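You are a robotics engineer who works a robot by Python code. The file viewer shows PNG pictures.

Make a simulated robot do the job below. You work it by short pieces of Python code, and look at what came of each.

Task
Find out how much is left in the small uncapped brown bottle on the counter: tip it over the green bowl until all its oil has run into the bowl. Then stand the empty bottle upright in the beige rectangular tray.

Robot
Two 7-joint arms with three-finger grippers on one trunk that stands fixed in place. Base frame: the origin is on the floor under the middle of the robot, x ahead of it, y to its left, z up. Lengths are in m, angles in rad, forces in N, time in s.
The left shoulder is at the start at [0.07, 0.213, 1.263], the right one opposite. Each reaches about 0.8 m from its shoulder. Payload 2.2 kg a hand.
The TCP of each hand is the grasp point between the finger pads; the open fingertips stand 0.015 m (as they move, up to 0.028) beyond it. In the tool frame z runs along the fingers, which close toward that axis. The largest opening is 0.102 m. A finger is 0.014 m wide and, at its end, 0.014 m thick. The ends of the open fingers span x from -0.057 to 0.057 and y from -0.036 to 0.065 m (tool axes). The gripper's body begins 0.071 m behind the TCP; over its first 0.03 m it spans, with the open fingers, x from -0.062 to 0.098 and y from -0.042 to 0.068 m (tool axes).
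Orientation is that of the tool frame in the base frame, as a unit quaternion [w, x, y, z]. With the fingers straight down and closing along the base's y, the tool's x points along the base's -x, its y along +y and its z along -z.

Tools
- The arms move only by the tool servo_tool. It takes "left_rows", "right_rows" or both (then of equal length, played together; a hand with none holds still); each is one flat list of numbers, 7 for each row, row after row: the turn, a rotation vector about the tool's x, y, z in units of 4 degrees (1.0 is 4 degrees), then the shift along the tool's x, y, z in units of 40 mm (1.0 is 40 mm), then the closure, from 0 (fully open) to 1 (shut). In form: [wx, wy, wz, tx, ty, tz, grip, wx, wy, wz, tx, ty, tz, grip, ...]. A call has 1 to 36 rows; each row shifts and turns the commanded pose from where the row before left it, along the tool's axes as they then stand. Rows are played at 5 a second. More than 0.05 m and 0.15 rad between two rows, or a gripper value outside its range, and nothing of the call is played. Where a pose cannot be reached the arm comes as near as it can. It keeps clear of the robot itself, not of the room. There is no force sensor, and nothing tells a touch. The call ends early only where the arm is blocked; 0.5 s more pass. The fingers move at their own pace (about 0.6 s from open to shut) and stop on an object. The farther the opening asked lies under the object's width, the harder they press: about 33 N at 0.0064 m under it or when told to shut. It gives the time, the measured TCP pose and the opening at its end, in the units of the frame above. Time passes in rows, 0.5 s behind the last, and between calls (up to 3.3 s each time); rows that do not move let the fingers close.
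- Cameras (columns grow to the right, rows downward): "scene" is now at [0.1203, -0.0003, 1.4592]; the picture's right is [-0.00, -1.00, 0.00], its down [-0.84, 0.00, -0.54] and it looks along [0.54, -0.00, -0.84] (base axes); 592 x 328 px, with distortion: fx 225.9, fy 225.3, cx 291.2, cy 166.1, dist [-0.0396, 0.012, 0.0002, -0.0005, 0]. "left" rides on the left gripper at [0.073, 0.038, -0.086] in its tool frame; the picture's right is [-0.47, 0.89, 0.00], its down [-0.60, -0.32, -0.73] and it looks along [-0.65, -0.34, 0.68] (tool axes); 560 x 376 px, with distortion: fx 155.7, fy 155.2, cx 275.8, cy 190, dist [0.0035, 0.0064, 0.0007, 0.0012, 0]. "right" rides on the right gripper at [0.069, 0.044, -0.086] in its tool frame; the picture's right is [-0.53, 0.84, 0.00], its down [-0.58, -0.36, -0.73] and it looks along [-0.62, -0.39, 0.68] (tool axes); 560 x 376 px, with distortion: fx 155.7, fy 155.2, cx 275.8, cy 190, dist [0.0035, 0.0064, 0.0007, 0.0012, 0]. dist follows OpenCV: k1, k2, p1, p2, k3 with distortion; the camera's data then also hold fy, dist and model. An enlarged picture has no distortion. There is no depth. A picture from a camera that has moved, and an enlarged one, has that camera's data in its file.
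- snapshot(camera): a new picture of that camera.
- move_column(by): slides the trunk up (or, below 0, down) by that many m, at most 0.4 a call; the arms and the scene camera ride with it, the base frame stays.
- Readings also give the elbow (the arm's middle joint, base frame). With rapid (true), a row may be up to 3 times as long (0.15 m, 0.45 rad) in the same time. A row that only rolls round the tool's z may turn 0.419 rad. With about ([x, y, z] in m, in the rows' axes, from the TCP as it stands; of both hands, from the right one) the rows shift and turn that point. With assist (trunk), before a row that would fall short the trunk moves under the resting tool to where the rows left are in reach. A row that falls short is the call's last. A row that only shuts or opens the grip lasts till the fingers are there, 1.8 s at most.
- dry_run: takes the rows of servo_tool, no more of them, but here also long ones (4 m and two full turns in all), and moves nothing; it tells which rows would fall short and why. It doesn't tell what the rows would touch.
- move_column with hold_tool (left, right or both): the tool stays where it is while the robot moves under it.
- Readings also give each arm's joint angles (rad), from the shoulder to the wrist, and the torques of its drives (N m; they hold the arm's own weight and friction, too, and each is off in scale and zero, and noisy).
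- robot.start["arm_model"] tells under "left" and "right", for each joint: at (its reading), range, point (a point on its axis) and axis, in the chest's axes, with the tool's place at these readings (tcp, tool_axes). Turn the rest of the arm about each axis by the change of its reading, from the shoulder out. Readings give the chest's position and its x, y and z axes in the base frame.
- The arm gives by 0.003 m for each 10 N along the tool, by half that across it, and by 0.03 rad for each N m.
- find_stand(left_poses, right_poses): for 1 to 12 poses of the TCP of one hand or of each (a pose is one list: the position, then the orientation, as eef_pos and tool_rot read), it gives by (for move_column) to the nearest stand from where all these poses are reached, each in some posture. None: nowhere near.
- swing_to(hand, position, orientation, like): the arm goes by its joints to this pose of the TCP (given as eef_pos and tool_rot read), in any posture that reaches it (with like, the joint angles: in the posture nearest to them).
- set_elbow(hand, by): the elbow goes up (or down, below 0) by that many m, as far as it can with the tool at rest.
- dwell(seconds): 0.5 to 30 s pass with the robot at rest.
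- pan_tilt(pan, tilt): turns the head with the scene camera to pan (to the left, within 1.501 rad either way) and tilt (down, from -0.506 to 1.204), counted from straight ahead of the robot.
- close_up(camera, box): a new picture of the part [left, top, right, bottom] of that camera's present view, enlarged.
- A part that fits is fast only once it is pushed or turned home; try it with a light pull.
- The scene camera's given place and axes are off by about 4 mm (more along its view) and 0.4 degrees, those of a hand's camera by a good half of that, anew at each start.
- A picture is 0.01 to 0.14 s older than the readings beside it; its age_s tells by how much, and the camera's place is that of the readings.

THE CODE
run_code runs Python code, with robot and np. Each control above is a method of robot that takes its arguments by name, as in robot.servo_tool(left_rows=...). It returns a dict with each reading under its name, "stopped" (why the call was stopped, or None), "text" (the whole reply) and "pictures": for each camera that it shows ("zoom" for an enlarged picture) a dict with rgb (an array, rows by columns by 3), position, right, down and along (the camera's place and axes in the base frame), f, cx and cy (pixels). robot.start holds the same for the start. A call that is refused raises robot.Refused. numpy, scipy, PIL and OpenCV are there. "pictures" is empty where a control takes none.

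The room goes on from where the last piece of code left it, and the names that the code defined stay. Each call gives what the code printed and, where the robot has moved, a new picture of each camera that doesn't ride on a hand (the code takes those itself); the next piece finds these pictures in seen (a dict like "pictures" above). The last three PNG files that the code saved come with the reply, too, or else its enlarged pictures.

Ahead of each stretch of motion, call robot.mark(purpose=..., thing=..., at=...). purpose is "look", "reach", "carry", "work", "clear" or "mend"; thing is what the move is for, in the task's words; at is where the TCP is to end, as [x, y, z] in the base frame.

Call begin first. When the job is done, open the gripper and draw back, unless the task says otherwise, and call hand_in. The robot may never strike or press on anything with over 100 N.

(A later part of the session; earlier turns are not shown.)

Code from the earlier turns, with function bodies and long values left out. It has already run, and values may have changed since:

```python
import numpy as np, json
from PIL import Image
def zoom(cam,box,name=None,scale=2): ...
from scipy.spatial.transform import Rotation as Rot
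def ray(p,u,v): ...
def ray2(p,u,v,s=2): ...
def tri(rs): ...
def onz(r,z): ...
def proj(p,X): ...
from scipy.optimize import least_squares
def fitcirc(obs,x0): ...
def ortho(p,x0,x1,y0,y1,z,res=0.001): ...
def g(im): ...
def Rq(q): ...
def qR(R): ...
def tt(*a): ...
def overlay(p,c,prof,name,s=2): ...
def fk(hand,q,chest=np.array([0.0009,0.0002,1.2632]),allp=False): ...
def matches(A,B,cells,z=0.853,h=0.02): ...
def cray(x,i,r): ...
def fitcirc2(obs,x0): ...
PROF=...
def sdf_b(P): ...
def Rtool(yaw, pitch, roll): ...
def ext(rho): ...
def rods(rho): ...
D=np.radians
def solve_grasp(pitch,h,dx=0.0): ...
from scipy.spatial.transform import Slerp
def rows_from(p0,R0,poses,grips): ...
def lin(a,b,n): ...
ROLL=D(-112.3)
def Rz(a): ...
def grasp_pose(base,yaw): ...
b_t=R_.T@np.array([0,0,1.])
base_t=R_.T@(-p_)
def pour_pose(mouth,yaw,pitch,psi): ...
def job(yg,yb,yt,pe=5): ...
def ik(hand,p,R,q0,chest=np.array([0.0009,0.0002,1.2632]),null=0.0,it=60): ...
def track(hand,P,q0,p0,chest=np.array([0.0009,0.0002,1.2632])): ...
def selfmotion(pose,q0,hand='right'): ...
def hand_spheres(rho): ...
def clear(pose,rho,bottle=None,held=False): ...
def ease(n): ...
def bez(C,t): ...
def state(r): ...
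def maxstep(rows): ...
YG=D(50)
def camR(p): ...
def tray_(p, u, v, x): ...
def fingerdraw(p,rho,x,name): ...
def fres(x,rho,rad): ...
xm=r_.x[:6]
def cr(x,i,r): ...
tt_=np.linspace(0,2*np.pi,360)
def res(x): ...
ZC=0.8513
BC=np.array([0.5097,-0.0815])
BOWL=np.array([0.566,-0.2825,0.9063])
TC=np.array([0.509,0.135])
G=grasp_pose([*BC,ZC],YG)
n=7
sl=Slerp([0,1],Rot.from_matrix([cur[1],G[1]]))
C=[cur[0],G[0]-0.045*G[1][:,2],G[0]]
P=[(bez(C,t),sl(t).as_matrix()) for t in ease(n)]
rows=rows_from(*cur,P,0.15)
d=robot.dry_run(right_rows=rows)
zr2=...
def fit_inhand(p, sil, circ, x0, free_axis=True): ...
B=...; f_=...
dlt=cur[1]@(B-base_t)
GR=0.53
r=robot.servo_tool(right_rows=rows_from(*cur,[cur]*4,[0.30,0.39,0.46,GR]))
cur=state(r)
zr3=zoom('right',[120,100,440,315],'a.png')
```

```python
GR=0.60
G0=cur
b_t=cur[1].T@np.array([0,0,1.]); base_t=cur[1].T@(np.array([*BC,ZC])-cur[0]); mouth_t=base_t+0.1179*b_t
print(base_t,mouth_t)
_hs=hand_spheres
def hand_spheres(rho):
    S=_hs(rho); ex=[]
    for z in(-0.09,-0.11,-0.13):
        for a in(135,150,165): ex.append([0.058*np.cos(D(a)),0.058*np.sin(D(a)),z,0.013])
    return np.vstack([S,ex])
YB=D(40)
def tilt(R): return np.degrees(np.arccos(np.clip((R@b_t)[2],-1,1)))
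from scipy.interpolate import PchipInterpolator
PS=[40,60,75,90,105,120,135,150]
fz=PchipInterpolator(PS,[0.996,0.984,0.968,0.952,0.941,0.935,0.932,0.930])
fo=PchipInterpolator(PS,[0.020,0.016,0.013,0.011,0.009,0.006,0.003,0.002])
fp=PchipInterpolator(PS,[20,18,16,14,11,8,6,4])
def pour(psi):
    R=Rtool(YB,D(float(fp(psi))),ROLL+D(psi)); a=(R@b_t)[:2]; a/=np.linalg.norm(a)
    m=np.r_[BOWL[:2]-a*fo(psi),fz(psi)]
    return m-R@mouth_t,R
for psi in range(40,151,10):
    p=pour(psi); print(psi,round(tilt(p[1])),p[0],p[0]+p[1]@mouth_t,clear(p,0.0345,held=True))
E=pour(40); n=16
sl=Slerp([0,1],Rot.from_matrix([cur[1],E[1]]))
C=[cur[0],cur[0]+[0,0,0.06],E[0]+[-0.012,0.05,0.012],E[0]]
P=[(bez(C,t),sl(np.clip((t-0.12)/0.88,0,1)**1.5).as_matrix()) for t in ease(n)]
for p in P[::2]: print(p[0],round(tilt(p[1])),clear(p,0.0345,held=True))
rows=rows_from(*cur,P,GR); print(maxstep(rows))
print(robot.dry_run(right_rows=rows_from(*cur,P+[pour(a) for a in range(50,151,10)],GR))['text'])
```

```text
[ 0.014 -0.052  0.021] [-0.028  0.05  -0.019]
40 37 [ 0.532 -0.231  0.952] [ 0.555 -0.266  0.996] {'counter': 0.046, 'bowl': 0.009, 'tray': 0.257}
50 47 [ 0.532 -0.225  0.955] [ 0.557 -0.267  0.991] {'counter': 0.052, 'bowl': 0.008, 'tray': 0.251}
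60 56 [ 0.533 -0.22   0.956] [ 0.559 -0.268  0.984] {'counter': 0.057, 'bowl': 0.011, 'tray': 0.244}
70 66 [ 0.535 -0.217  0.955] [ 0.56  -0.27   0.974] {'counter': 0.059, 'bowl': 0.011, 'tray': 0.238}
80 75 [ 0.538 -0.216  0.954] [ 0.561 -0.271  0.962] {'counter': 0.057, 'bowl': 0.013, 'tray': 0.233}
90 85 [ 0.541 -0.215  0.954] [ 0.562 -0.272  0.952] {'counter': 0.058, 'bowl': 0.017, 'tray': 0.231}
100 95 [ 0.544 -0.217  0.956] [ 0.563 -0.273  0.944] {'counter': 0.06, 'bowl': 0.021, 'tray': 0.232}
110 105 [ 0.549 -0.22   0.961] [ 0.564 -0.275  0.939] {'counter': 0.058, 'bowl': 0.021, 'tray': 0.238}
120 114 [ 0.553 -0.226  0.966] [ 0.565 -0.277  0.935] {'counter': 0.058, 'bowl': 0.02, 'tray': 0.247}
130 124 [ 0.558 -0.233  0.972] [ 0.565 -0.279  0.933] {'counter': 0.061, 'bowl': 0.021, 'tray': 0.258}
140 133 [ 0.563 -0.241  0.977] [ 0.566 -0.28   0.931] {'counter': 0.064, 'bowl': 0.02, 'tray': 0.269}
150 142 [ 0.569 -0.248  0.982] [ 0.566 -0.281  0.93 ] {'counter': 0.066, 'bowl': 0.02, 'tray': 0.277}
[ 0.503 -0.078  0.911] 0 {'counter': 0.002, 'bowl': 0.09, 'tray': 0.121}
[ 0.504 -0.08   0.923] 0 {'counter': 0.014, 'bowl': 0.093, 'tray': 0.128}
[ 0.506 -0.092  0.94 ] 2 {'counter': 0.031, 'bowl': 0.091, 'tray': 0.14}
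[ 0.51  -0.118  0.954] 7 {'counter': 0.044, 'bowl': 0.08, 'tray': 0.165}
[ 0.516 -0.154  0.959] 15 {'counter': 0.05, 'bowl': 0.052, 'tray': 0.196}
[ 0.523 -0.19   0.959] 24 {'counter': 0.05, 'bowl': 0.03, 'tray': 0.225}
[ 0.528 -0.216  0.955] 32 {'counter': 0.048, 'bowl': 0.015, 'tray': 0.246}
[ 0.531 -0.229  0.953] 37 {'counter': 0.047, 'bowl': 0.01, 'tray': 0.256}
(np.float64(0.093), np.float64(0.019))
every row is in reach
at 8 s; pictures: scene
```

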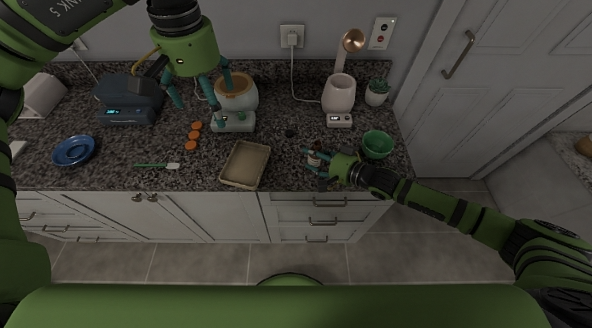

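```python
fz=PchipInterpolator(PS,[1.002,0.989,0.972,0.954,0.941,0.934,0.930,0.928])
E=pour(40); n=16
sl=Slerp([0,1],Rot.from_matrix([cur[1],E[1]]))
C=[cur[0],cur[0]+[0,0,0.06],E[0]+[-0.012,0.05,0.008],E[0]]
P=[(bez(C,t),sl(np.clip((t-0.12)/0.88,0,1)**1.5).as_matrix()) for t in ease(n)]
rows=rows_from(*cur,P,GR)
robot.mark(purpose='carry',thing='small uncapped brown bottle, to the green bowl',at=[float(v) for v in E[0]])
r=robot.servo_tool(right_rows=rows); print(r['text']); cur=state(r)
print('err',(cur[0]-E[0]).round(4).tolist(),Rot.from_matrix(E[1].T@cur[1]).as_rotvec())
zr4=zoom('right',[120,100,440,315],'a.png')
zs4=zoom('scene',[320,112,428,172],'b.png')
zl4=zoom('left',[140,160,233,223],'c.png')
```

```text
t: 11.5
left_eef_pos: [0.4389, 0.1446, 1.1824]
left_tool_rot: [0.0, 0.0, 1.0, 0.0]
left_width: 0.1001
left_joint angles: [1.689, 0.67, -1.267, 1.834, -1.374, 1.906, -1.929]
left_joint torques: [15.24, 1.06, 8.3, -0.92, -0.13, 0.02, 0.05]
left_elbow: [0.3204, 0.379, 1.2985]
right_eef_pos: [0.5333, -0.2304, 0.9574]
right_tool_rot: [0.159, 0.455, 0.681, 0.551]
right_width: 0.0531
right_joint angles: [0.953, 1.203, -1.597, 1.765, -2.098, -0.19, -1.122]
right_joint torques: [14.89, 3.85, 7.62, 2.48, 0.06, -2.31, 0.12]
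right_elbow: [0.1792, -0.4827, 1.1788]
right joints allow a turn about the tool's z of: [4.363, -2.443]
trunk travel left (down, up): [-0.797, 0.143]
chest position: [0.0001, 0.0004, 1.2602]
chest axes: [[1.0, 0.0, 0.0], [0.0, 1.0, 0.0], [0.0, 0.0, 1.0]]
head pan, tilt: [-0.003, 1.0]
err [0.0017, 0.0002, -0.0008] [ 0.001  0.002 -0.002]
a.png 272.2 273.9 157.6 (375, 560, 3)
b.png 1212.4 -154.6 296.0 (328, 592, 3)
c.png 925.2 809.2 178.9 (375, 560, 3)
at 11 s; pictures: scene, a.png, b.png, c.png
```

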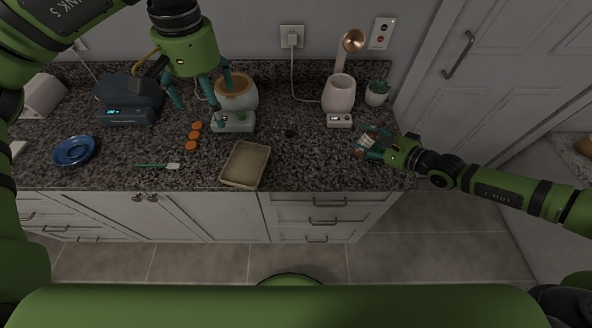

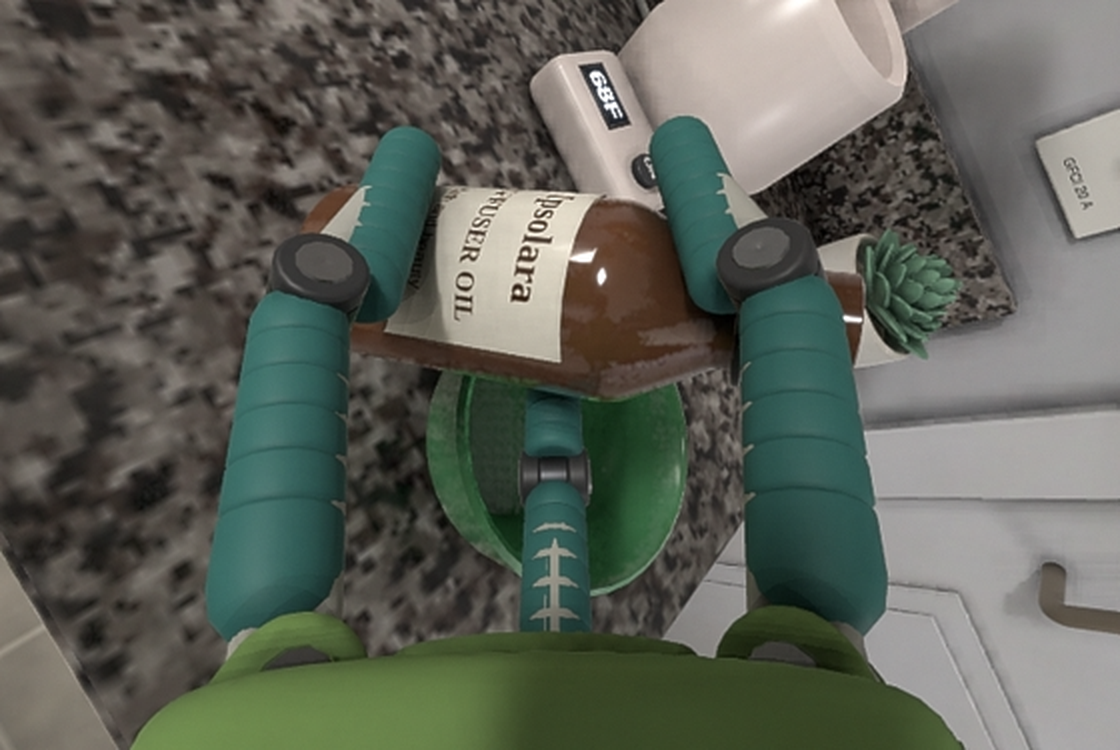

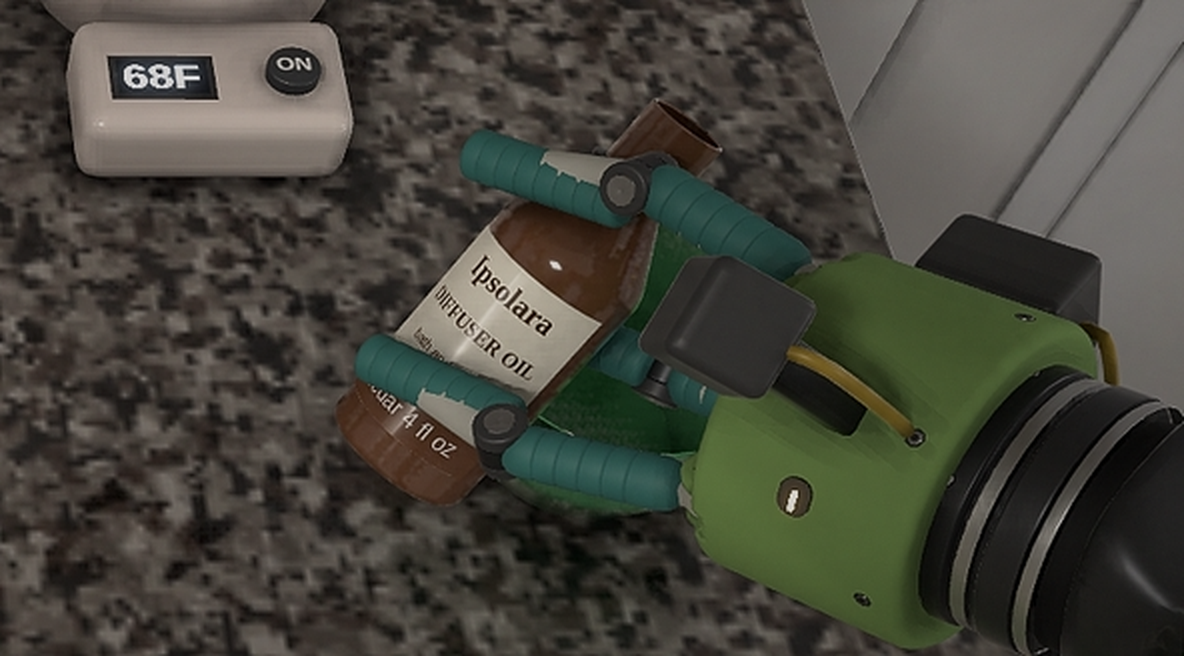

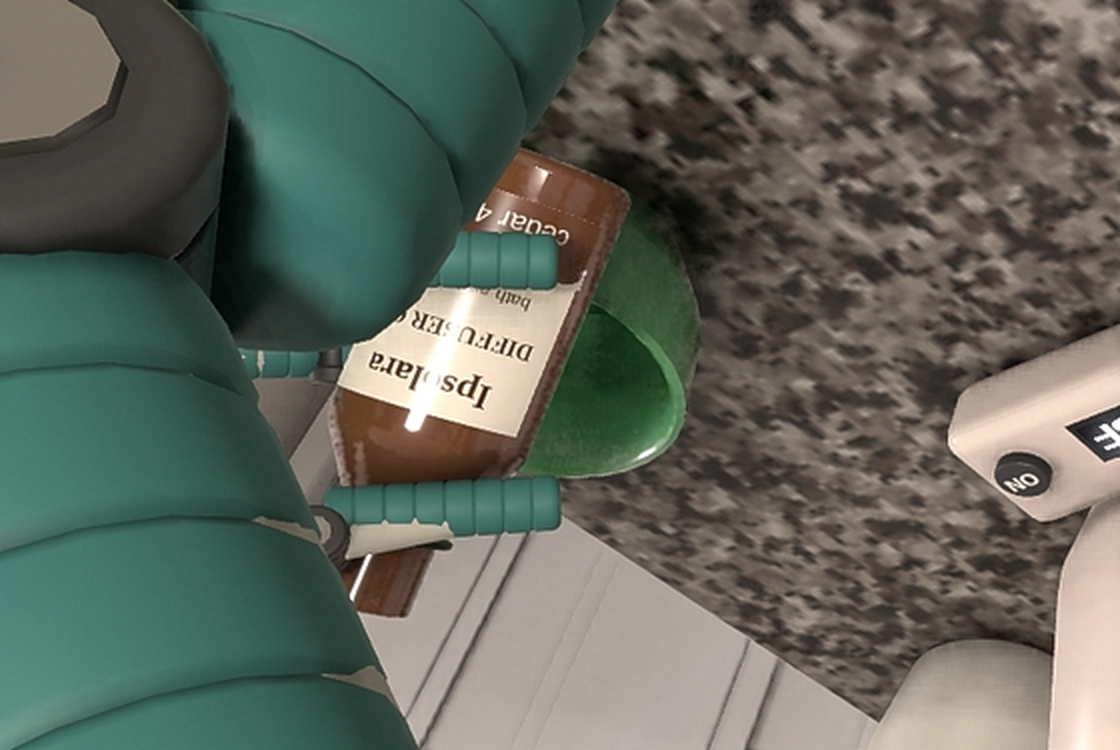

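```python
rim=[(686,440),(676,510),(645,568),(605,594),(515,556),(480,505),(458,425),(462,385),(678,392)]
def wray(p,u,v):
    o,d=tray_(p,u,v,xm); return cur[0]+cur[1]@o,cur[1]@d
f=lambda x:[np.hypot(*(onz(wray(zr4,*uv),x[2])[:2]-x[:2]))-0.0498 for uv in rim]
r_=least_squares(f,BOWL); print(r_.x.round(4).tolist(),r_.fun.round(4).tolist())
ok=np.linalg.norm(r_.x[:2]-BOWL[:2])<0.008 and abs(r_.x[2]-BOWL[2])<0.007
if ok:
    ps=[42,46,51,56,61,65,69,73,76.5,80,83,86,89,92,95,98,101,103.5,105]
    P=[pour(a) for a in ps]; rows=rows_from(*cur,P,GR); print(maxstep(rows))
    d=robot.dry_run(right_rows=rows); print(d['text'])
    if 'every row' in d['text']:
        robot.mark(purpose='work',thing='tip the brown bottle over the green bowl',at=[float(v) for v in pour(150)[0]])
        r=robot.servo_tool(right_rows=rows); print(r['text']); cur=state(r); E=P[-1]
        print('err',(cur[0]-E[0]).round(4).tolist(),Rot.from_matrix(E[1].T@cur[1]).as_rotvec(),tilt(cur[1]))
        zr5=zoom('right',[200,100,520,315],'a.png')
        zs5=zoom('scene',[320,112,428,172],'b.png')
        zl5=zoom('left',[140,160,233,223],'c.png')
```

```text
[0.5692, -0.2834, 0.9029] [-0.0003, -0.0009, 0.0008, 0.0016, -0.0014, -0.0013, 0.0006, 0.0007, -0.0]
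(np.float64(0.088), np.float64(0.003))
every row is in reach
t: 15.6
left_eef_pos: [0.439, 0.1446, 1.1824]
left_tool_rot: [0.0, 0.0, 1.0, 0.0]
left_width: 0.1001
left_joint angles: [1.689, 0.67, -1.267, 1.834, -1.374, 1.906, -1.929]
left_joint torques: [15.6, 0.82, 8.21, -1.0, -0.05, 0.08, 0.1]
left_elbow: [0.3204, 0.379, 1.2985]
right_eef_pos: [0.5462, -0.2176, 0.9577]
right_tool_rot: [-0.176, 0.707, 0.309, 0.611]
right_width: 0.0531
right_joint angles: [1.0, 1.121, -1.731, 1.674, -1.941, -0.435, -0.136]
right_joint torques: [14.33, 3.52, 7.77, 1.87, 0.08, -2.41, 0.03]
right_elbow: [0.1989, -0.4733, 1.1707]
right joints allow a turn about the tool's z of: [3.142, -3.491]
trunk travel left (down, up): [-0.797, 0.143]
chest position: [0.0002, 0.0003, 1.2602]
chest axes: [[1.0, 0.0, -0.0001], [0.0, 1.0, 0.0], [0.0001, 0.0, 1.0]]
head pan, tilt: [-0.003, 1.0]
err [-0.0003, 0.0005, -0.0006] [-0.005 -0.001 -0.003] 99.48458118458815
a.png 272.5 142.0 157.8 (375, 560, 3)
b.png 1212.4 -154.6 296.0 (328, 592, 3)
c.png 925.2 809.2 178.9 (375, 560, 3)
at 17 s; pictures: scene, a.png, b.png, c.png
```

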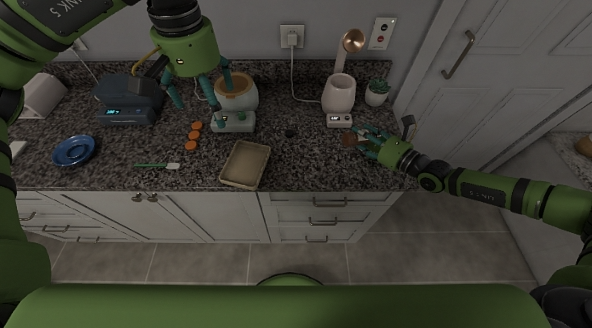

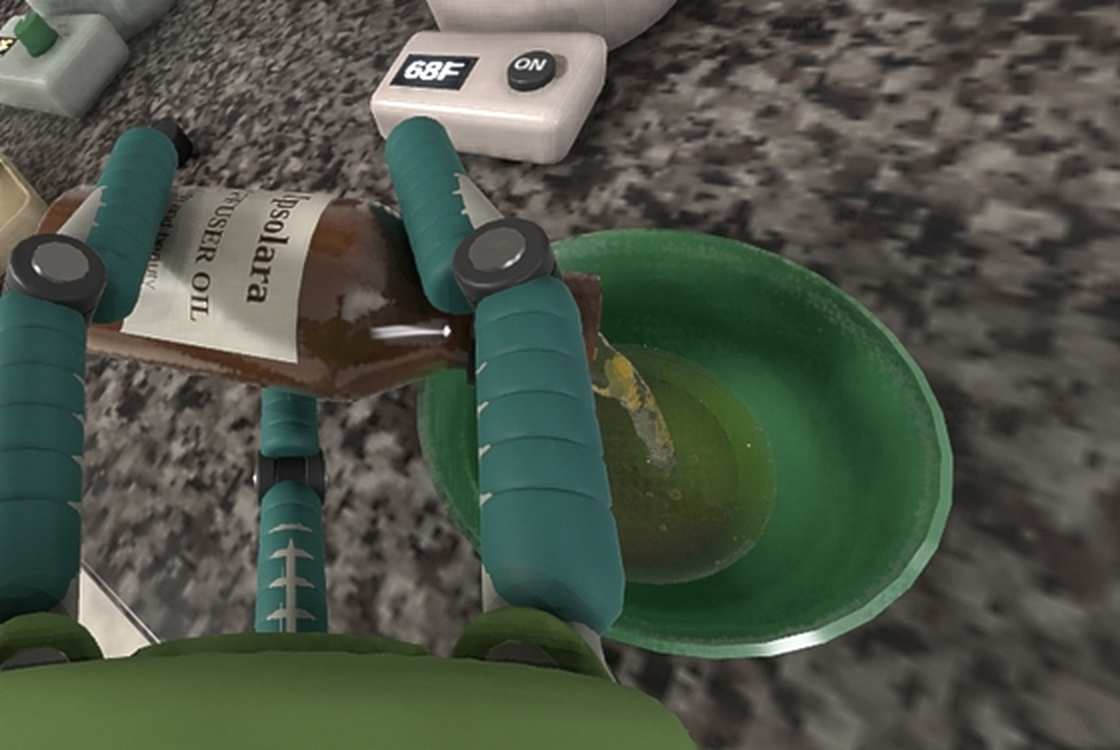

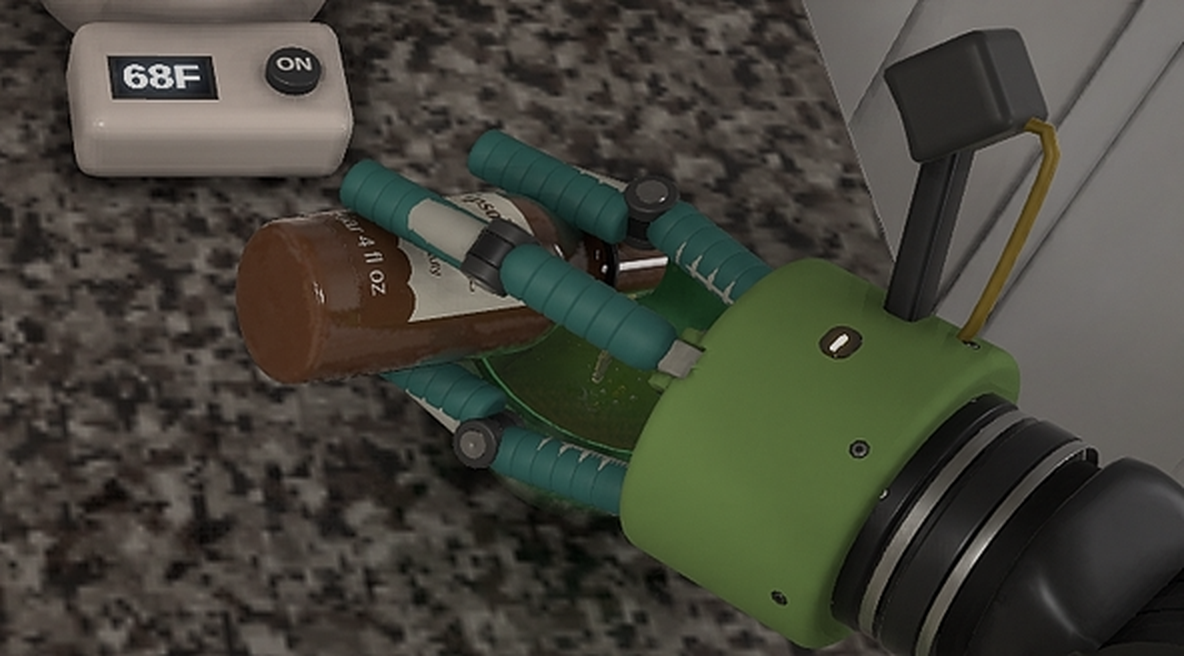

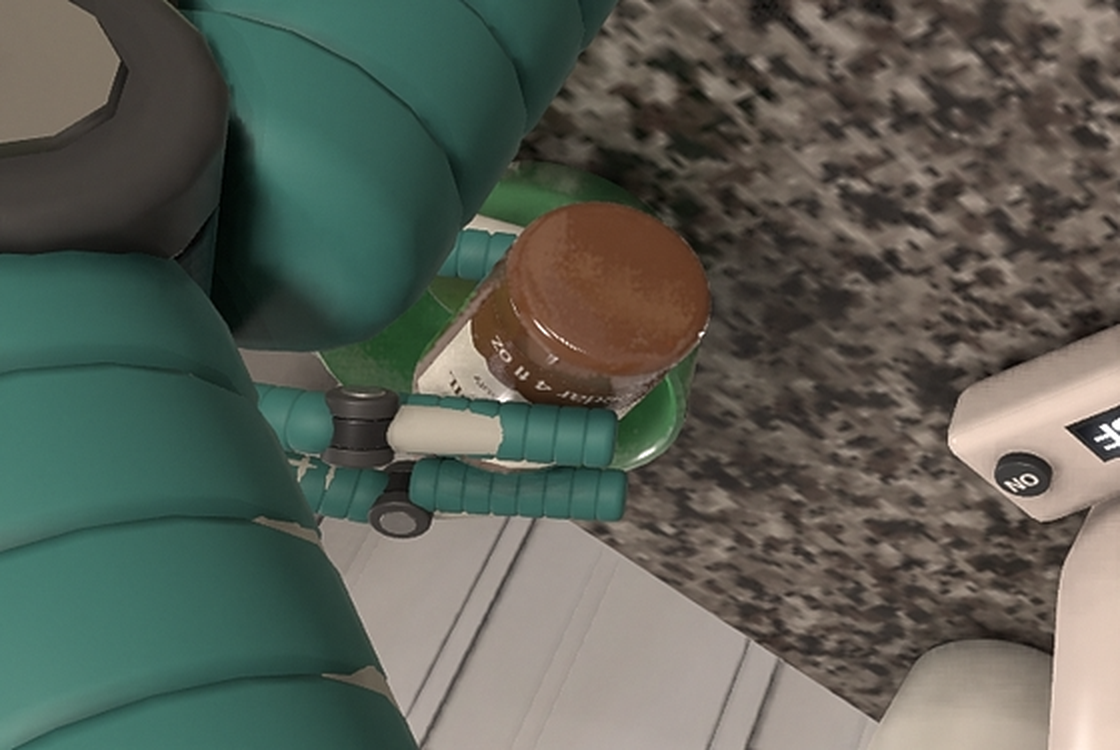

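```python
ps=[106.5,109,112,115,118,121,124.5,128,132,136,140,144,147,149,150]
P=[pour(a) for a in ps]; rows=rows_from(*cur,P,GR); print(maxstep(rows))
d=robot.dry_run(right_rows=rows); print(d['text'])
if 'every row' in d['text']:
    r=robot.servo_tool(right_rows=rows); print(r['text']); cur=state(r); E=P[-1]
    print('err',(cur[0]-E[0]).round(4).tolist(),Rot.from_matrix(E[1].T@cur[1]).as_rotvec(),tilt(cur[1]))
    zr6=zoom('right',[260,110,560,311],'a.png')
    zs6=zoom('scene',[320,112,428,172],'b.png')
    zl6=zoom('left',[140,160,233,223],'c.png')
```

```text
(np.float64(0.07), np.float64(0.004))
every row is in reach
t: 23.9
left_eef_pos: [0.4389, 0.1445, 1.1824]
left_tool_rot: [0.0, 0.0, 1.0, 0.0]
left_width: 0.1001
left_joint angles: [1.689, 0.67, -1.267, 1.834, -1.374, 1.906, -1.929]
left_joint torques: [15.52, 1.06, 8.33, -1.0, -0.11, 0.04, 0.17]
left_elbow: [0.3204, 0.379, 1.2985]
right_eef_pos: [0.5685, -0.249, 0.9795]
right_tool_rot: [-0.43, 0.732, 0.017, 0.528]
right_width: 0.0528
right_joint angles: [1.133, 1.089, -1.894, 1.511, -2.063, -0.66, 0.873]
right_joint torques: [16.29, 3.32, 7.07, 1.14, 0.14, -2.04, 0.09]
right_elbow: [0.2129, -0.4671, 1.1824]
right joints allow a turn about the tool's z of: [2.269, -4.363]
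trunk travel left (down, up): [-0.797, 0.143]
chest position: [0.0002, 0.0003, 1.2602]
chest axes: [[1.0, 0.0, -0.0001], [0.0, 1.0, 0.0001], [0.0001, -0.0001, 1.0]]
head pan, tilt: [-0.003, 1.0]
err [-0.0004, -0.0007, -0.0] [ 0.005 -0.007  0.002] 141.73134209512116
a.png 291.1 46.8 149.8 (375, 560, 3)
b.png 1212.4 -154.6 296.0 (328, 592, 3)
c.png 925.2 809.2 178.9 (375, 560, 3)
at 26 s; pictures: scene, a.png, b.png, c.png
```

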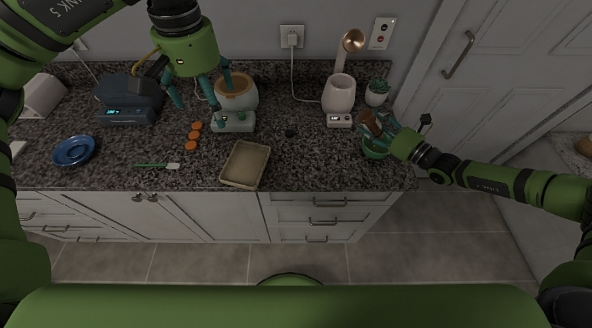

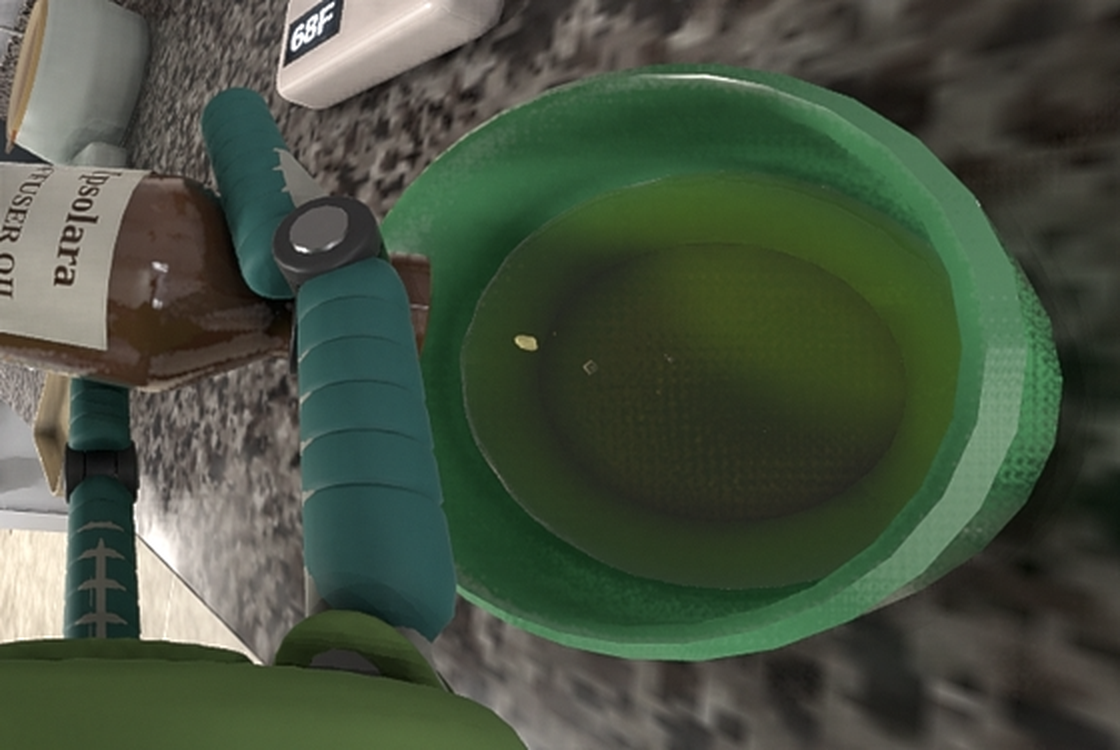

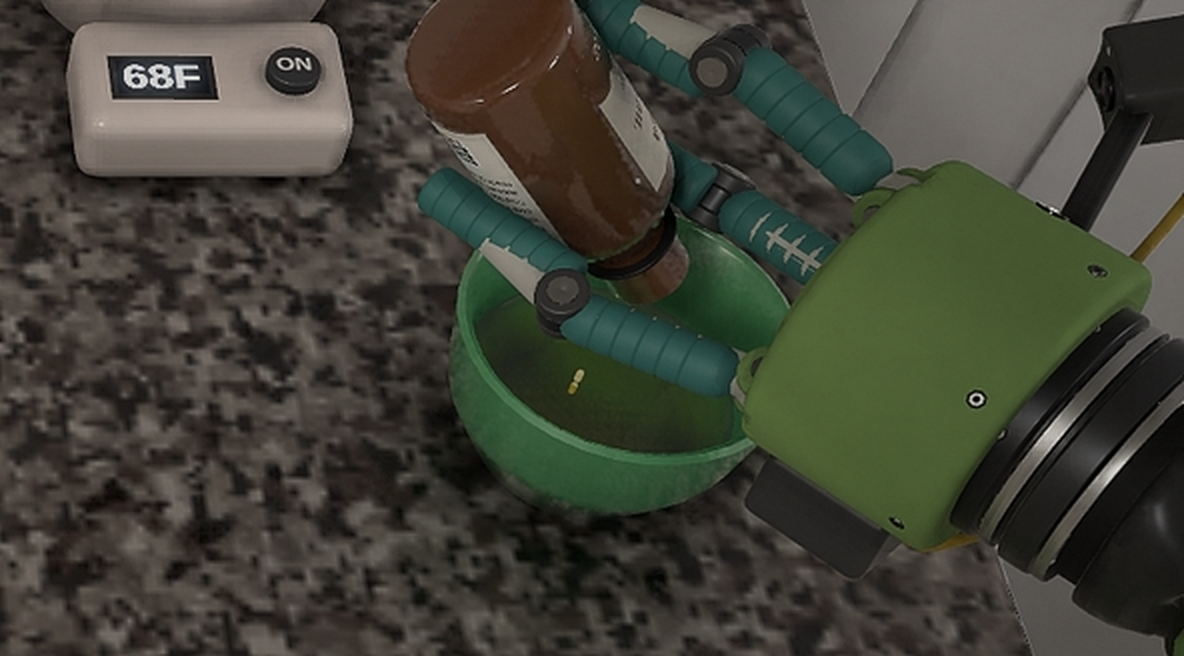

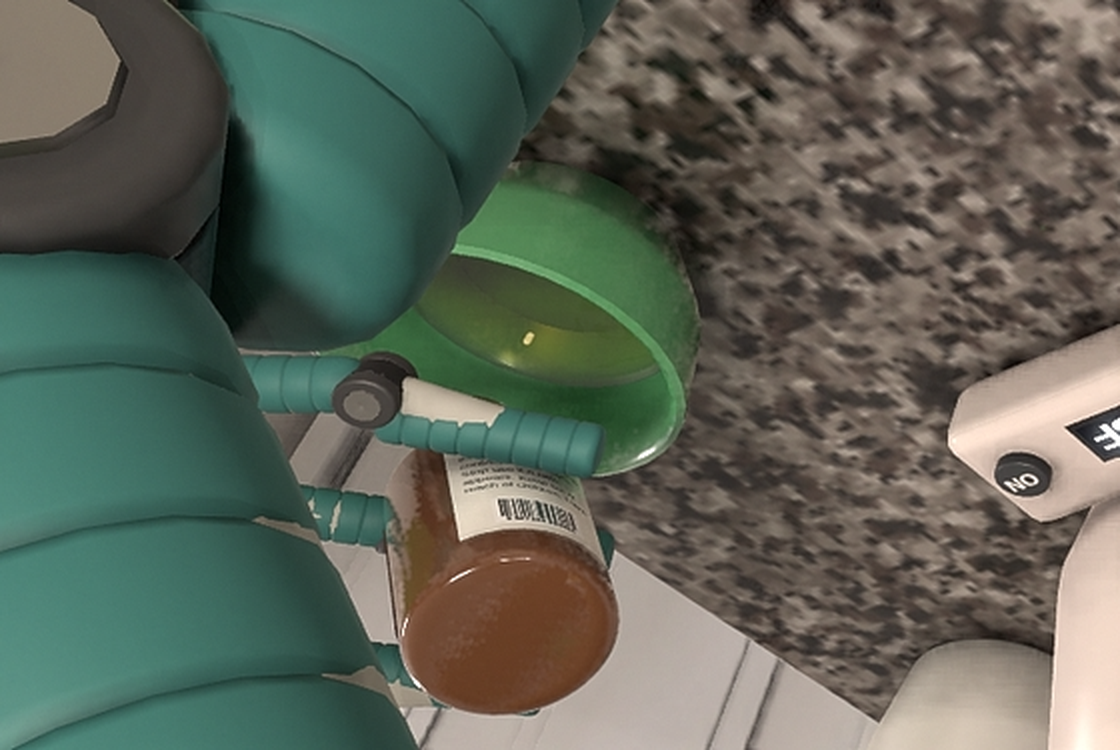

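```python
ims=[]
for i in range(6):
    r=robot.dwell(seconds=0.7)
    p=robot.close_up(camera='right',box=[350,135,530,256])['pictures']['zoom']; ims.append(p['rgb']); print(r['t'])
Image.fromarray(np.vstack([np.hstack(ims[:3]),np.hstack(ims[3:])])).save('a.png')
```

```text
29.9
30.9
31.6
32.3
33.0
33.7
at 34 s; pictures: scene, a.png
```

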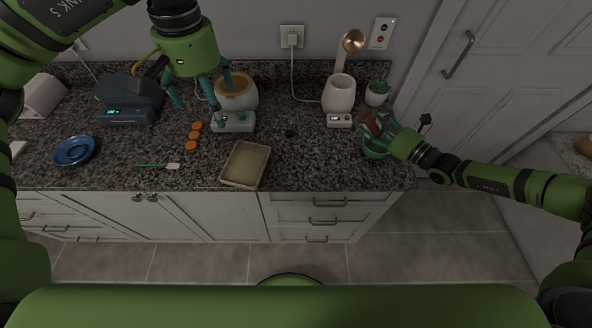

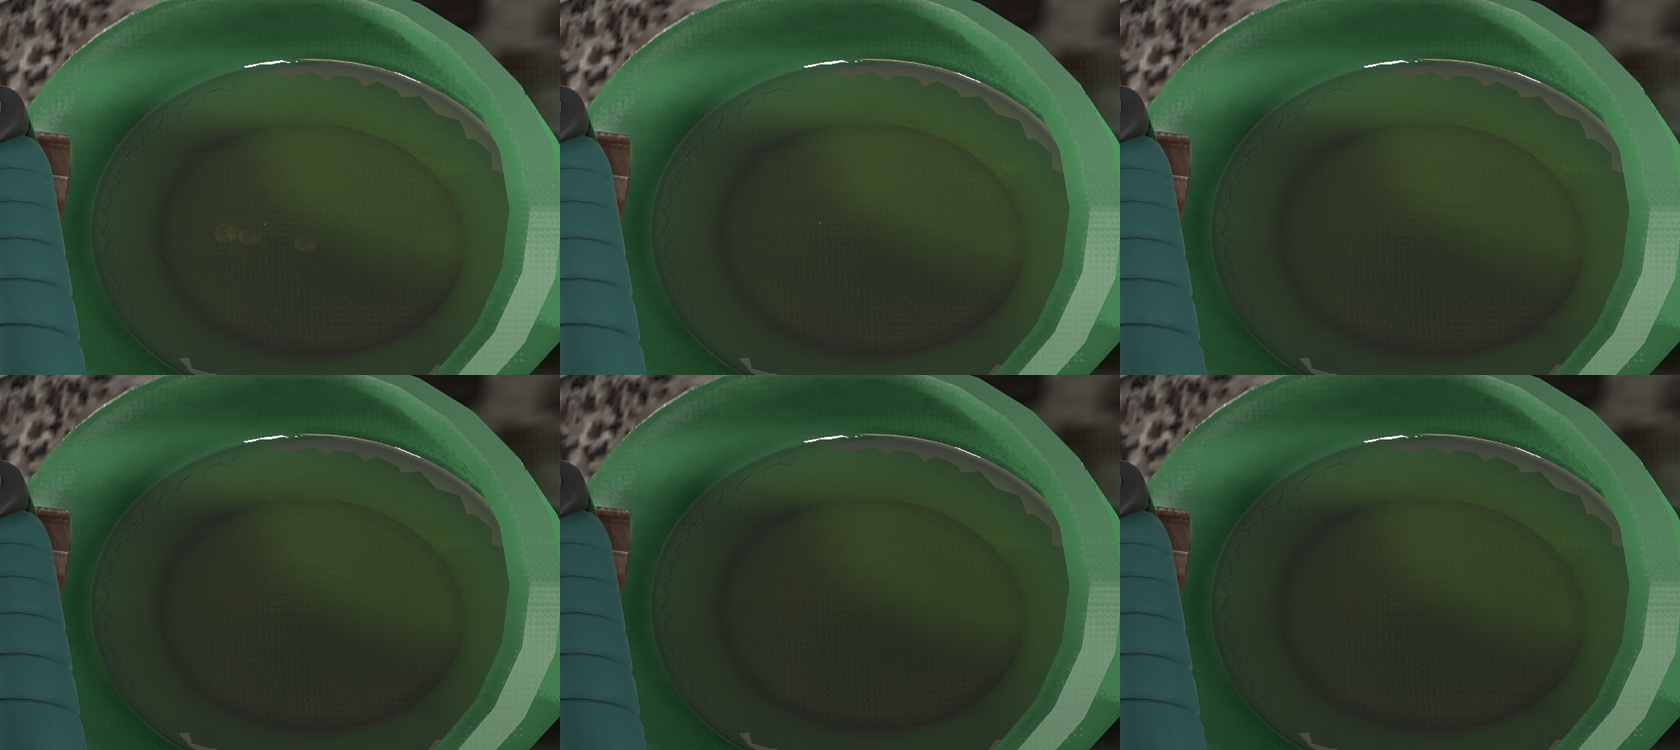

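```python
zr7=zoom('right',[260,110,560,311],'a.png'); cur=state(r); cur7=cur
YT=D(65)
RT=Rz(YT-YG)@G0[1]
def place(z,xy=TC): return np.r_[xy,z]-RT@base_t,RT
T=place(ZC+0.003); print(T[0],clear(T,0.0345),clear(T,0.047,np.r_[TC,ZC+0.003]))
H=place(ZC+0.018)
# one flowing path: right the bottle over the bowl, then carry
ps=[148,143,136,128.5,121,113.5,106,98.5,91,83.5]
P=[pour(a) for a in ps]
A0=P[-1]; n=22
tt=np.arange(1,n+1)/n
sp=ease(n)
rot=1-(1-np.clip(tt/0.85,0,1))**1.6
sl=Slerp([0,1],Rot.from_matrix([A0[1],RT]))
C=[A0[0],A0[0]+[-0.01,0.05,0.012],np.r_[H[0][:2]+[0,-0.01],0.972],np.r_[H[0][:2],0.975],H[0]]
P+=[(bez(C,a),sl(b).as_matrix()) for a,b in zip(sp,rot)]
for p in P[1::2]: print(p[0],round(tilt(p[1])),clear(p,0.0345,held=True))
rows=rows_from(*cur,P,GR); print(maxstep(rows),len(P))
print(robot.dry_run(right_rows=rows+rows_from(*H,[T,(T[0]-0.07*RT[:,2]+[0,0,0.03],RT)],GR))['text'])
```

```text
a.png 291.1 46.8 149.8 (375, 560, 3)
[0.502 0.137 0.912] {'counter': 0.021, 'bowl': 0.185, 'tray': 0.011} {'counter': 0.013, 'bottle': 0.005, 'bowl': 0.185, 'tray': 0.006}
[ 0.565 -0.243  0.977] 136 {'counter': 0.062, 'bowl': 0.019, 'tray': 0.271}
[ 0.557 -0.232  0.97 ] 122 {'counter': 0.059, 'bowl': 0.02, 'tray': 0.256}
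[ 0.55  -0.222  0.962] 108 {'counter': 0.057, 'bowl': 0.021, 'tray': 0.24}
[ 0.544 -0.216  0.957] 93 {'counter': 0.061, 'bowl': 0.021, 'tray': 0.232}
[ 0.539 -0.215  0.957] 79 {'counter': 0.06, 'bowl': 0.016, 'tray': 0.233}
[ 0.538 -0.21   0.958] 66 {'counter': 0.062, 'bowl': 0.011, 'tray': 0.231}
[ 0.535 -0.19   0.96 ] 55 {'counter': 0.061, 'bowl': 0.02, 'tray': 0.216}
[ 0.529 -0.145  0.964] 43 {'counter': 0.06, 'bowl': 0.053, 'tray': 0.179}
[ 0.522 -0.077  0.967] 33 {'counter': 0.06, 'bowl': 0.091, 'tray': 0.122}
[ 0.514 -0.     0.968] 24 {'counter': 0.06, 'bowl': 0.134, 'tray': 0.061}
[0.508 0.066 0.967] 16 {'counter': 0.058, 'bowl': 0.169, 'tray': 0.026}
[0.504 0.109 0.962] 9 {'counter': 0.052, 'bowl': 0.19, 'tray': 0.032}
[0.502 0.129 0.952] 4 {'counter': 0.043, 'bowl': 0.198, 'tray': 0.039}
[0.502 0.136 0.941] 0 {'counter': 0.032, 'bowl': 0.197, 'tray': 0.035}
[0.502 0.136 0.931] 0 {'counter': 0.022, 'bowl': 0.193, 'tray': 0.028}
[0.502 0.137 0.927] 0 {'counter': 0.018, 'bowl': 0.191, 'tray': 0.024}
(np.float64(0.137), np.float64(0.039)) 32
every row is in reach
at 34 s; pictures: scene, a.png
```

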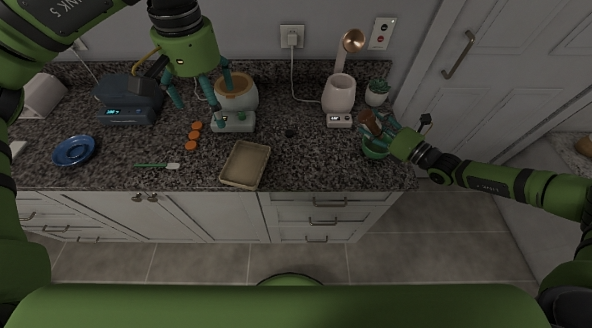

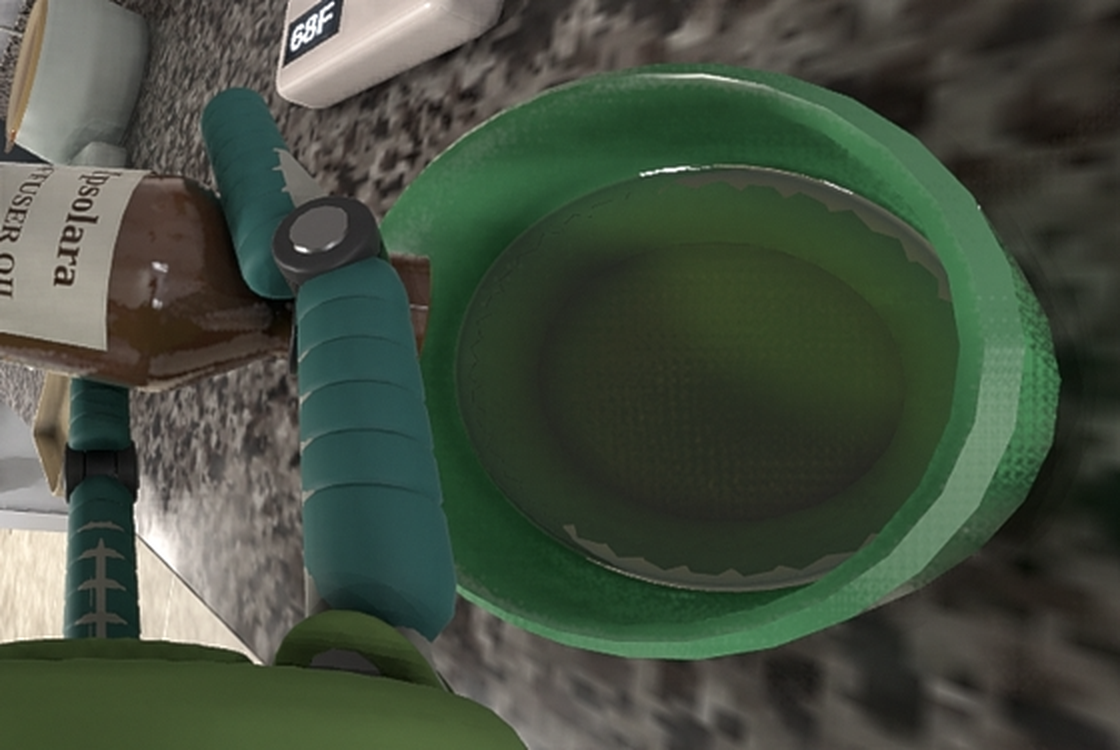

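```python
PXY=TC+[0.006,0.005]
T=place(ZC+0.003,PXY); H=place(ZC+0.018,PXY); print(clear(T,0.047,np.r_[PXY,ZC+0.003]))
P=[pour(a) for a in ps]
C=[A0[0],A0[0]+[-0.01,0.05,0.02],np.r_[H[0][:2]+[0,-0.01],0.972],np.r_[H[0][:2],0.975],H[0]]
P+=[(bez(C,a),sl(b).as_matrix()) for a,b in zip(sp,rot)]
rows=rows_from(*cur,P,GR); print(maxstep(rows))
d=robot.dry_run(right_rows=rows); print(d['text'])
if 'every row' in d['text']:
    robot.mark(purpose='carry',thing='empty brown bottle, to the beige rectangular tray',at=[float(v) for v in T[0]])
    r=robot.servo_tool(right_rows=rows); print(r['text']); cur=state(r); E=P[-1]
    print('err',(cur[0]-E[0]).round(4).tolist(),Rot.from_matrix(E[1].T@cur[1]).as_rotvec(),tilt(cur[1]))
    zr8=zoom('right',[120,100,440,315],'a.png'); print('cam in tool',(cur[1].T@(zr8['position']-cur[0])).round(4).tolist())
    zs8=zoom('scene',[195,130,321,200],'b.png')
    zl8=zoom('left',[210,55,350,149],'c.png')
```

```text
{'counter': 0.013, 'bottle': 0.005, 'bowl': 0.185, 'tray': 0.01}
(np.float64(0.137), np.float64(0.039))
every row is in reach
t: 40.3
left_eef_pos: [0.4389, 0.1446, 1.1824]
left_tool_rot: [0.0, 0.0, 1.0, 0.0]
left_width: 0.1001
left_joint angles: [1.689, 0.67, -1.267, 1.834, -1.374, 1.906, -1.929]
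left_joint torques: [15.35, 0.32, 8.53, -1.09, -0.09, 0.05, 0.06]
left_elbow: [0.3204, 0.379, 1.2985]
right_eef_pos: [0.5107, 0.1421, 0.9288]
right_tool_rot: [0.227, 0.024, 0.818, 0.528]
right_width: 0.0528
right_joint angles: [0.874, 0.318, -1.473, 1.456, -2.442, 0.155, -1.714]
right_joint torques: [17.78, -2.74, 7.26, 4.54, 0.04, -2.06, 0.09]
right_elbow: [0.2966, -0.28, 1.0716]
right joints allow a turn about the tool's z of: [3.665, -1.745]
trunk travel left (down, up): [-0.797, 0.143]
chest position: [0.0002, 0.0004, 1.2603]
chest axes: [[1.0, 0.0, -0.0001], [0.0, 1.0, 0.0], [0.0001, 0.0, 1.0]]
head pan, tilt: [-0.003, 1.0]
err [0.0027, 0.0006, 0.002] [-0.004 -0.001  0.007] 0.4586453888852139
a.png 272.2 273.9 157.6 (375, 560, 3)
cam in tool [0.0701, 0.0449, -0.0859]
b.png 1048.2 451.5 169.4 (328, 592, 3)
c.png 623.3 263.6 539.6 (375, 560, 3)
at 40 s; pictures: scene, a.png, b.png, c.png
```

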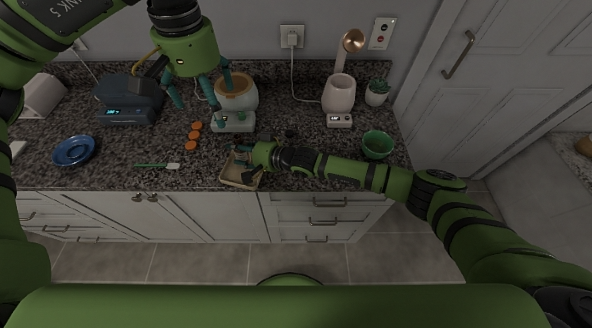

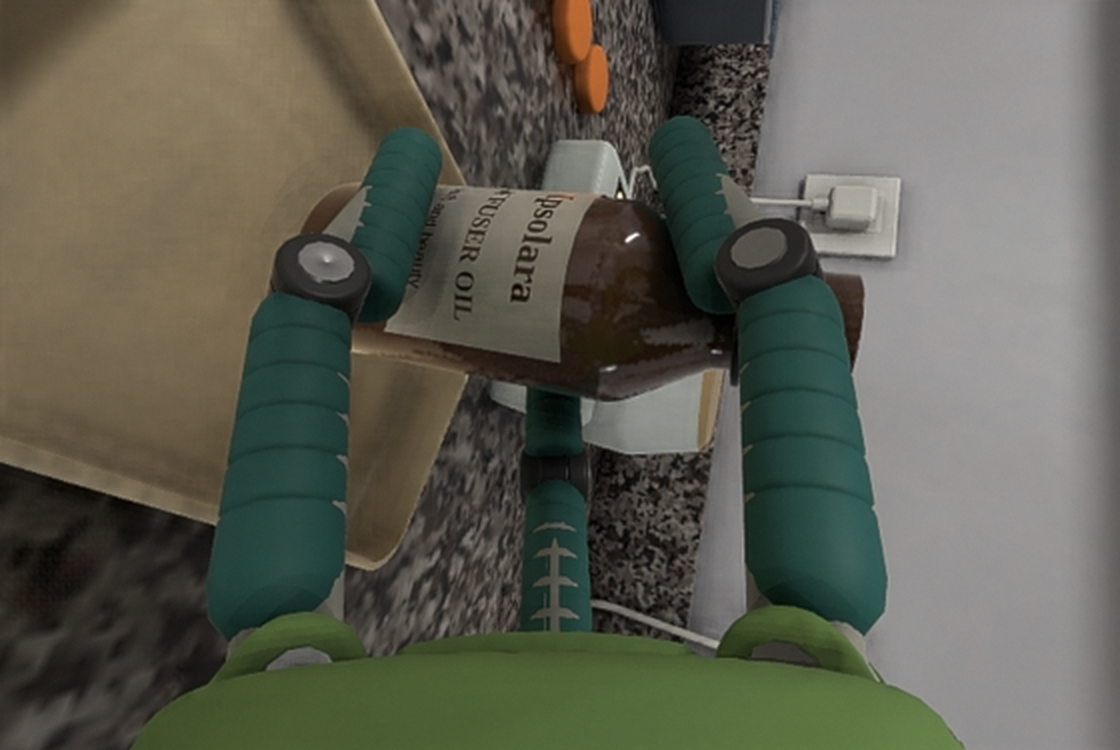

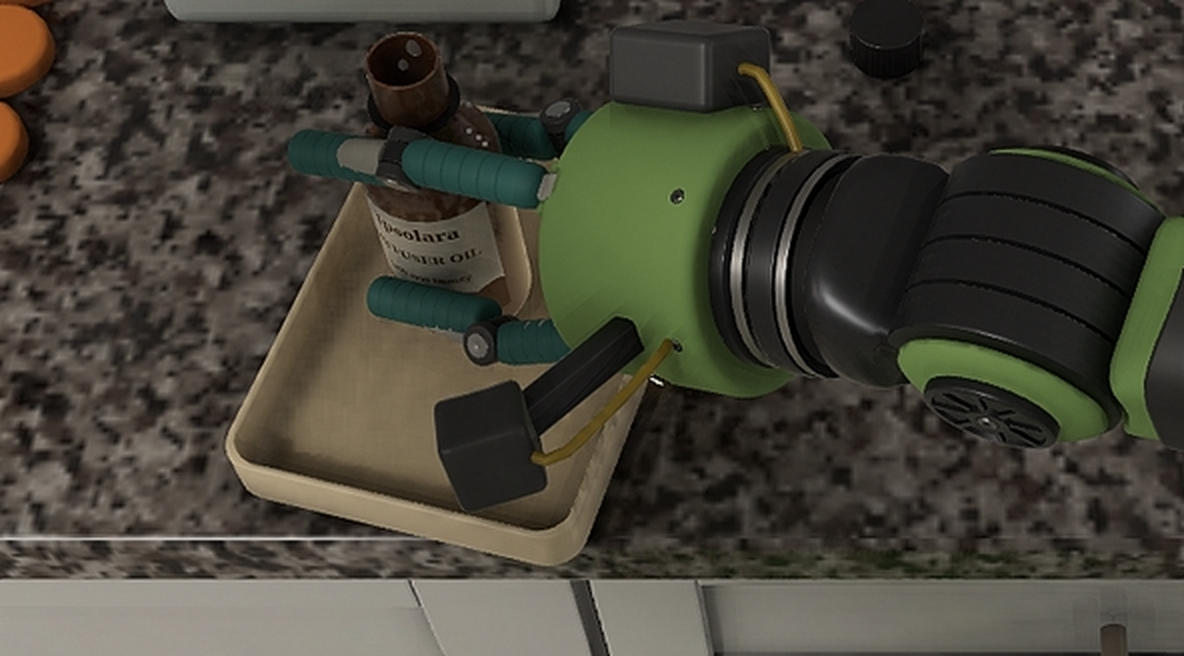

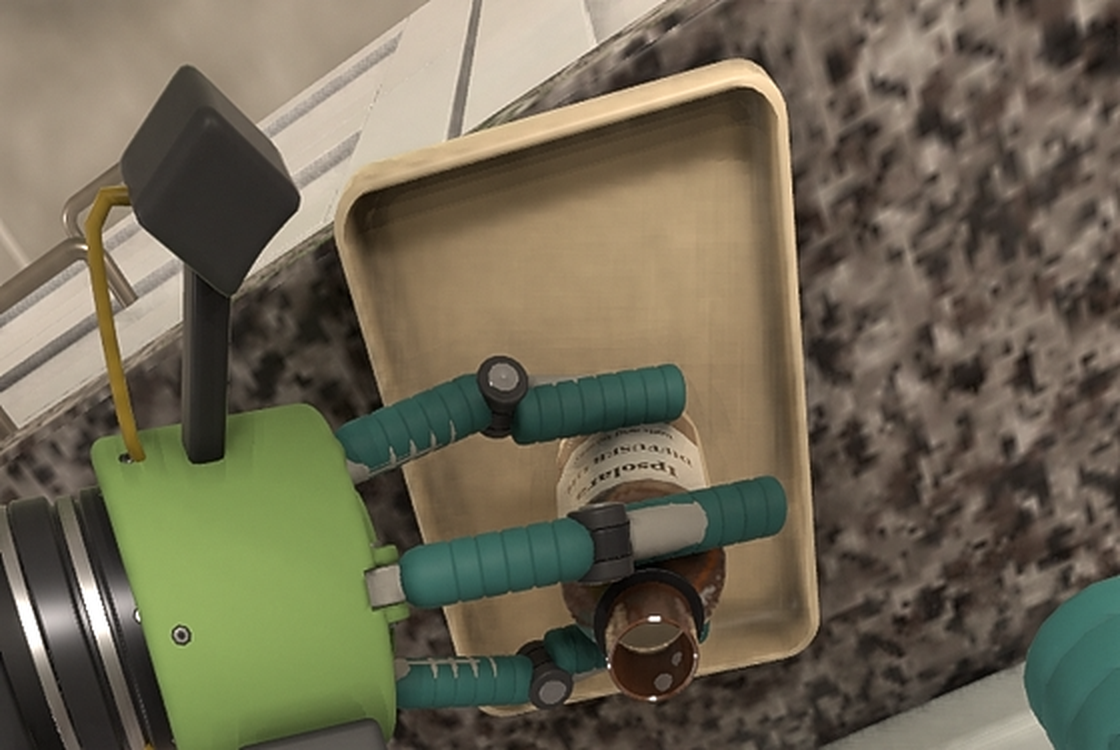

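```python
Tp=(np.r_[cur[0][:2],G0[0][2]+0.0025],RT)
n=6; sl=Slerp([0,1],Rot.from_matrix([cur[1],RT]))
P=[(cur[0]+(Tp[0]-cur[0])*t,sl(t).as_matrix()) for t in ease(n)]
r=robot.servo_tool(right_rows=rows_from(*cur,P,GR)); print(r['text']); cur=state(r)
print('err',(cur[0]-Tp[0]).round(4).tolist(),Rot.from_matrix(RT.T@cur[1]).as_rotvec(),tilt(cur[1]))
zr9=zoom('right',[120,100,440,315],'a.png'); print('cam in tool',(cur[1].T@(zr9['position']-cur[0])).round(4).tolist())
zs9=zoom('scene',[195,130,321,200],'b.png')
zl9=zoom('left',[210,55,350,149],'c.png')
```

```text
t: 41.6
left_eef_pos: [0.4389, 0.1445, 1.1824]
left_tool_rot: [0.0, 0.0, 1.0, 0.0]
left_width: 0.1001
left_joint angles: [1.689, 0.67, -1.267, 1.834, -1.374, 1.906, -1.929]
left_joint torques: [15.25, 1.23, 8.43, -0.95, -0.11, 0.05, 0.05]
left_elbow: [0.3204, 0.379, 1.2985]
right_eef_pos: [0.5099, 0.142, 0.9135]
right_tool_rot: [0.231, 0.021, 0.819, 0.525]
right_width: 0.0528
right_joint angles: [0.857, 0.297, -1.491, 1.401, -2.45, 0.117, -1.731]
right_joint torques: [18.09, -2.16, 6.67, 4.61, 0.12, -1.89, 0.09]
right_elbow: [0.2949, -0.2744, 1.0656]
right joints allow a turn about the tool's z of: [4.014, -1.745]
trunk travel left (down, up): [-0.797, 0.143]
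chest position: [0.0001, 0.0003, 1.2603]
chest axes: [[1.0, 0.0, 0.0], [0.0, 1.0, 0.0001], [0.0, -0.0001, 1.0]]
head pan, tilt: [-0.003, 1.0]
err [-0.0008, -0.0001, 0.0022] [ 0.    -0.004 -0.003] 0.26347972382927404
a.png 272.2 273.9 157.6 (375, 560, 3)
cam in tool [0.0691, 0.0443, -0.0844]
b.png 1048.2 451.5 169.4 (328, 592, 3)
c.png 623.3 263.6 539.6 (375, 560, 3)
at 42 s; pictures: scene, a.png, b.png, c.png
```

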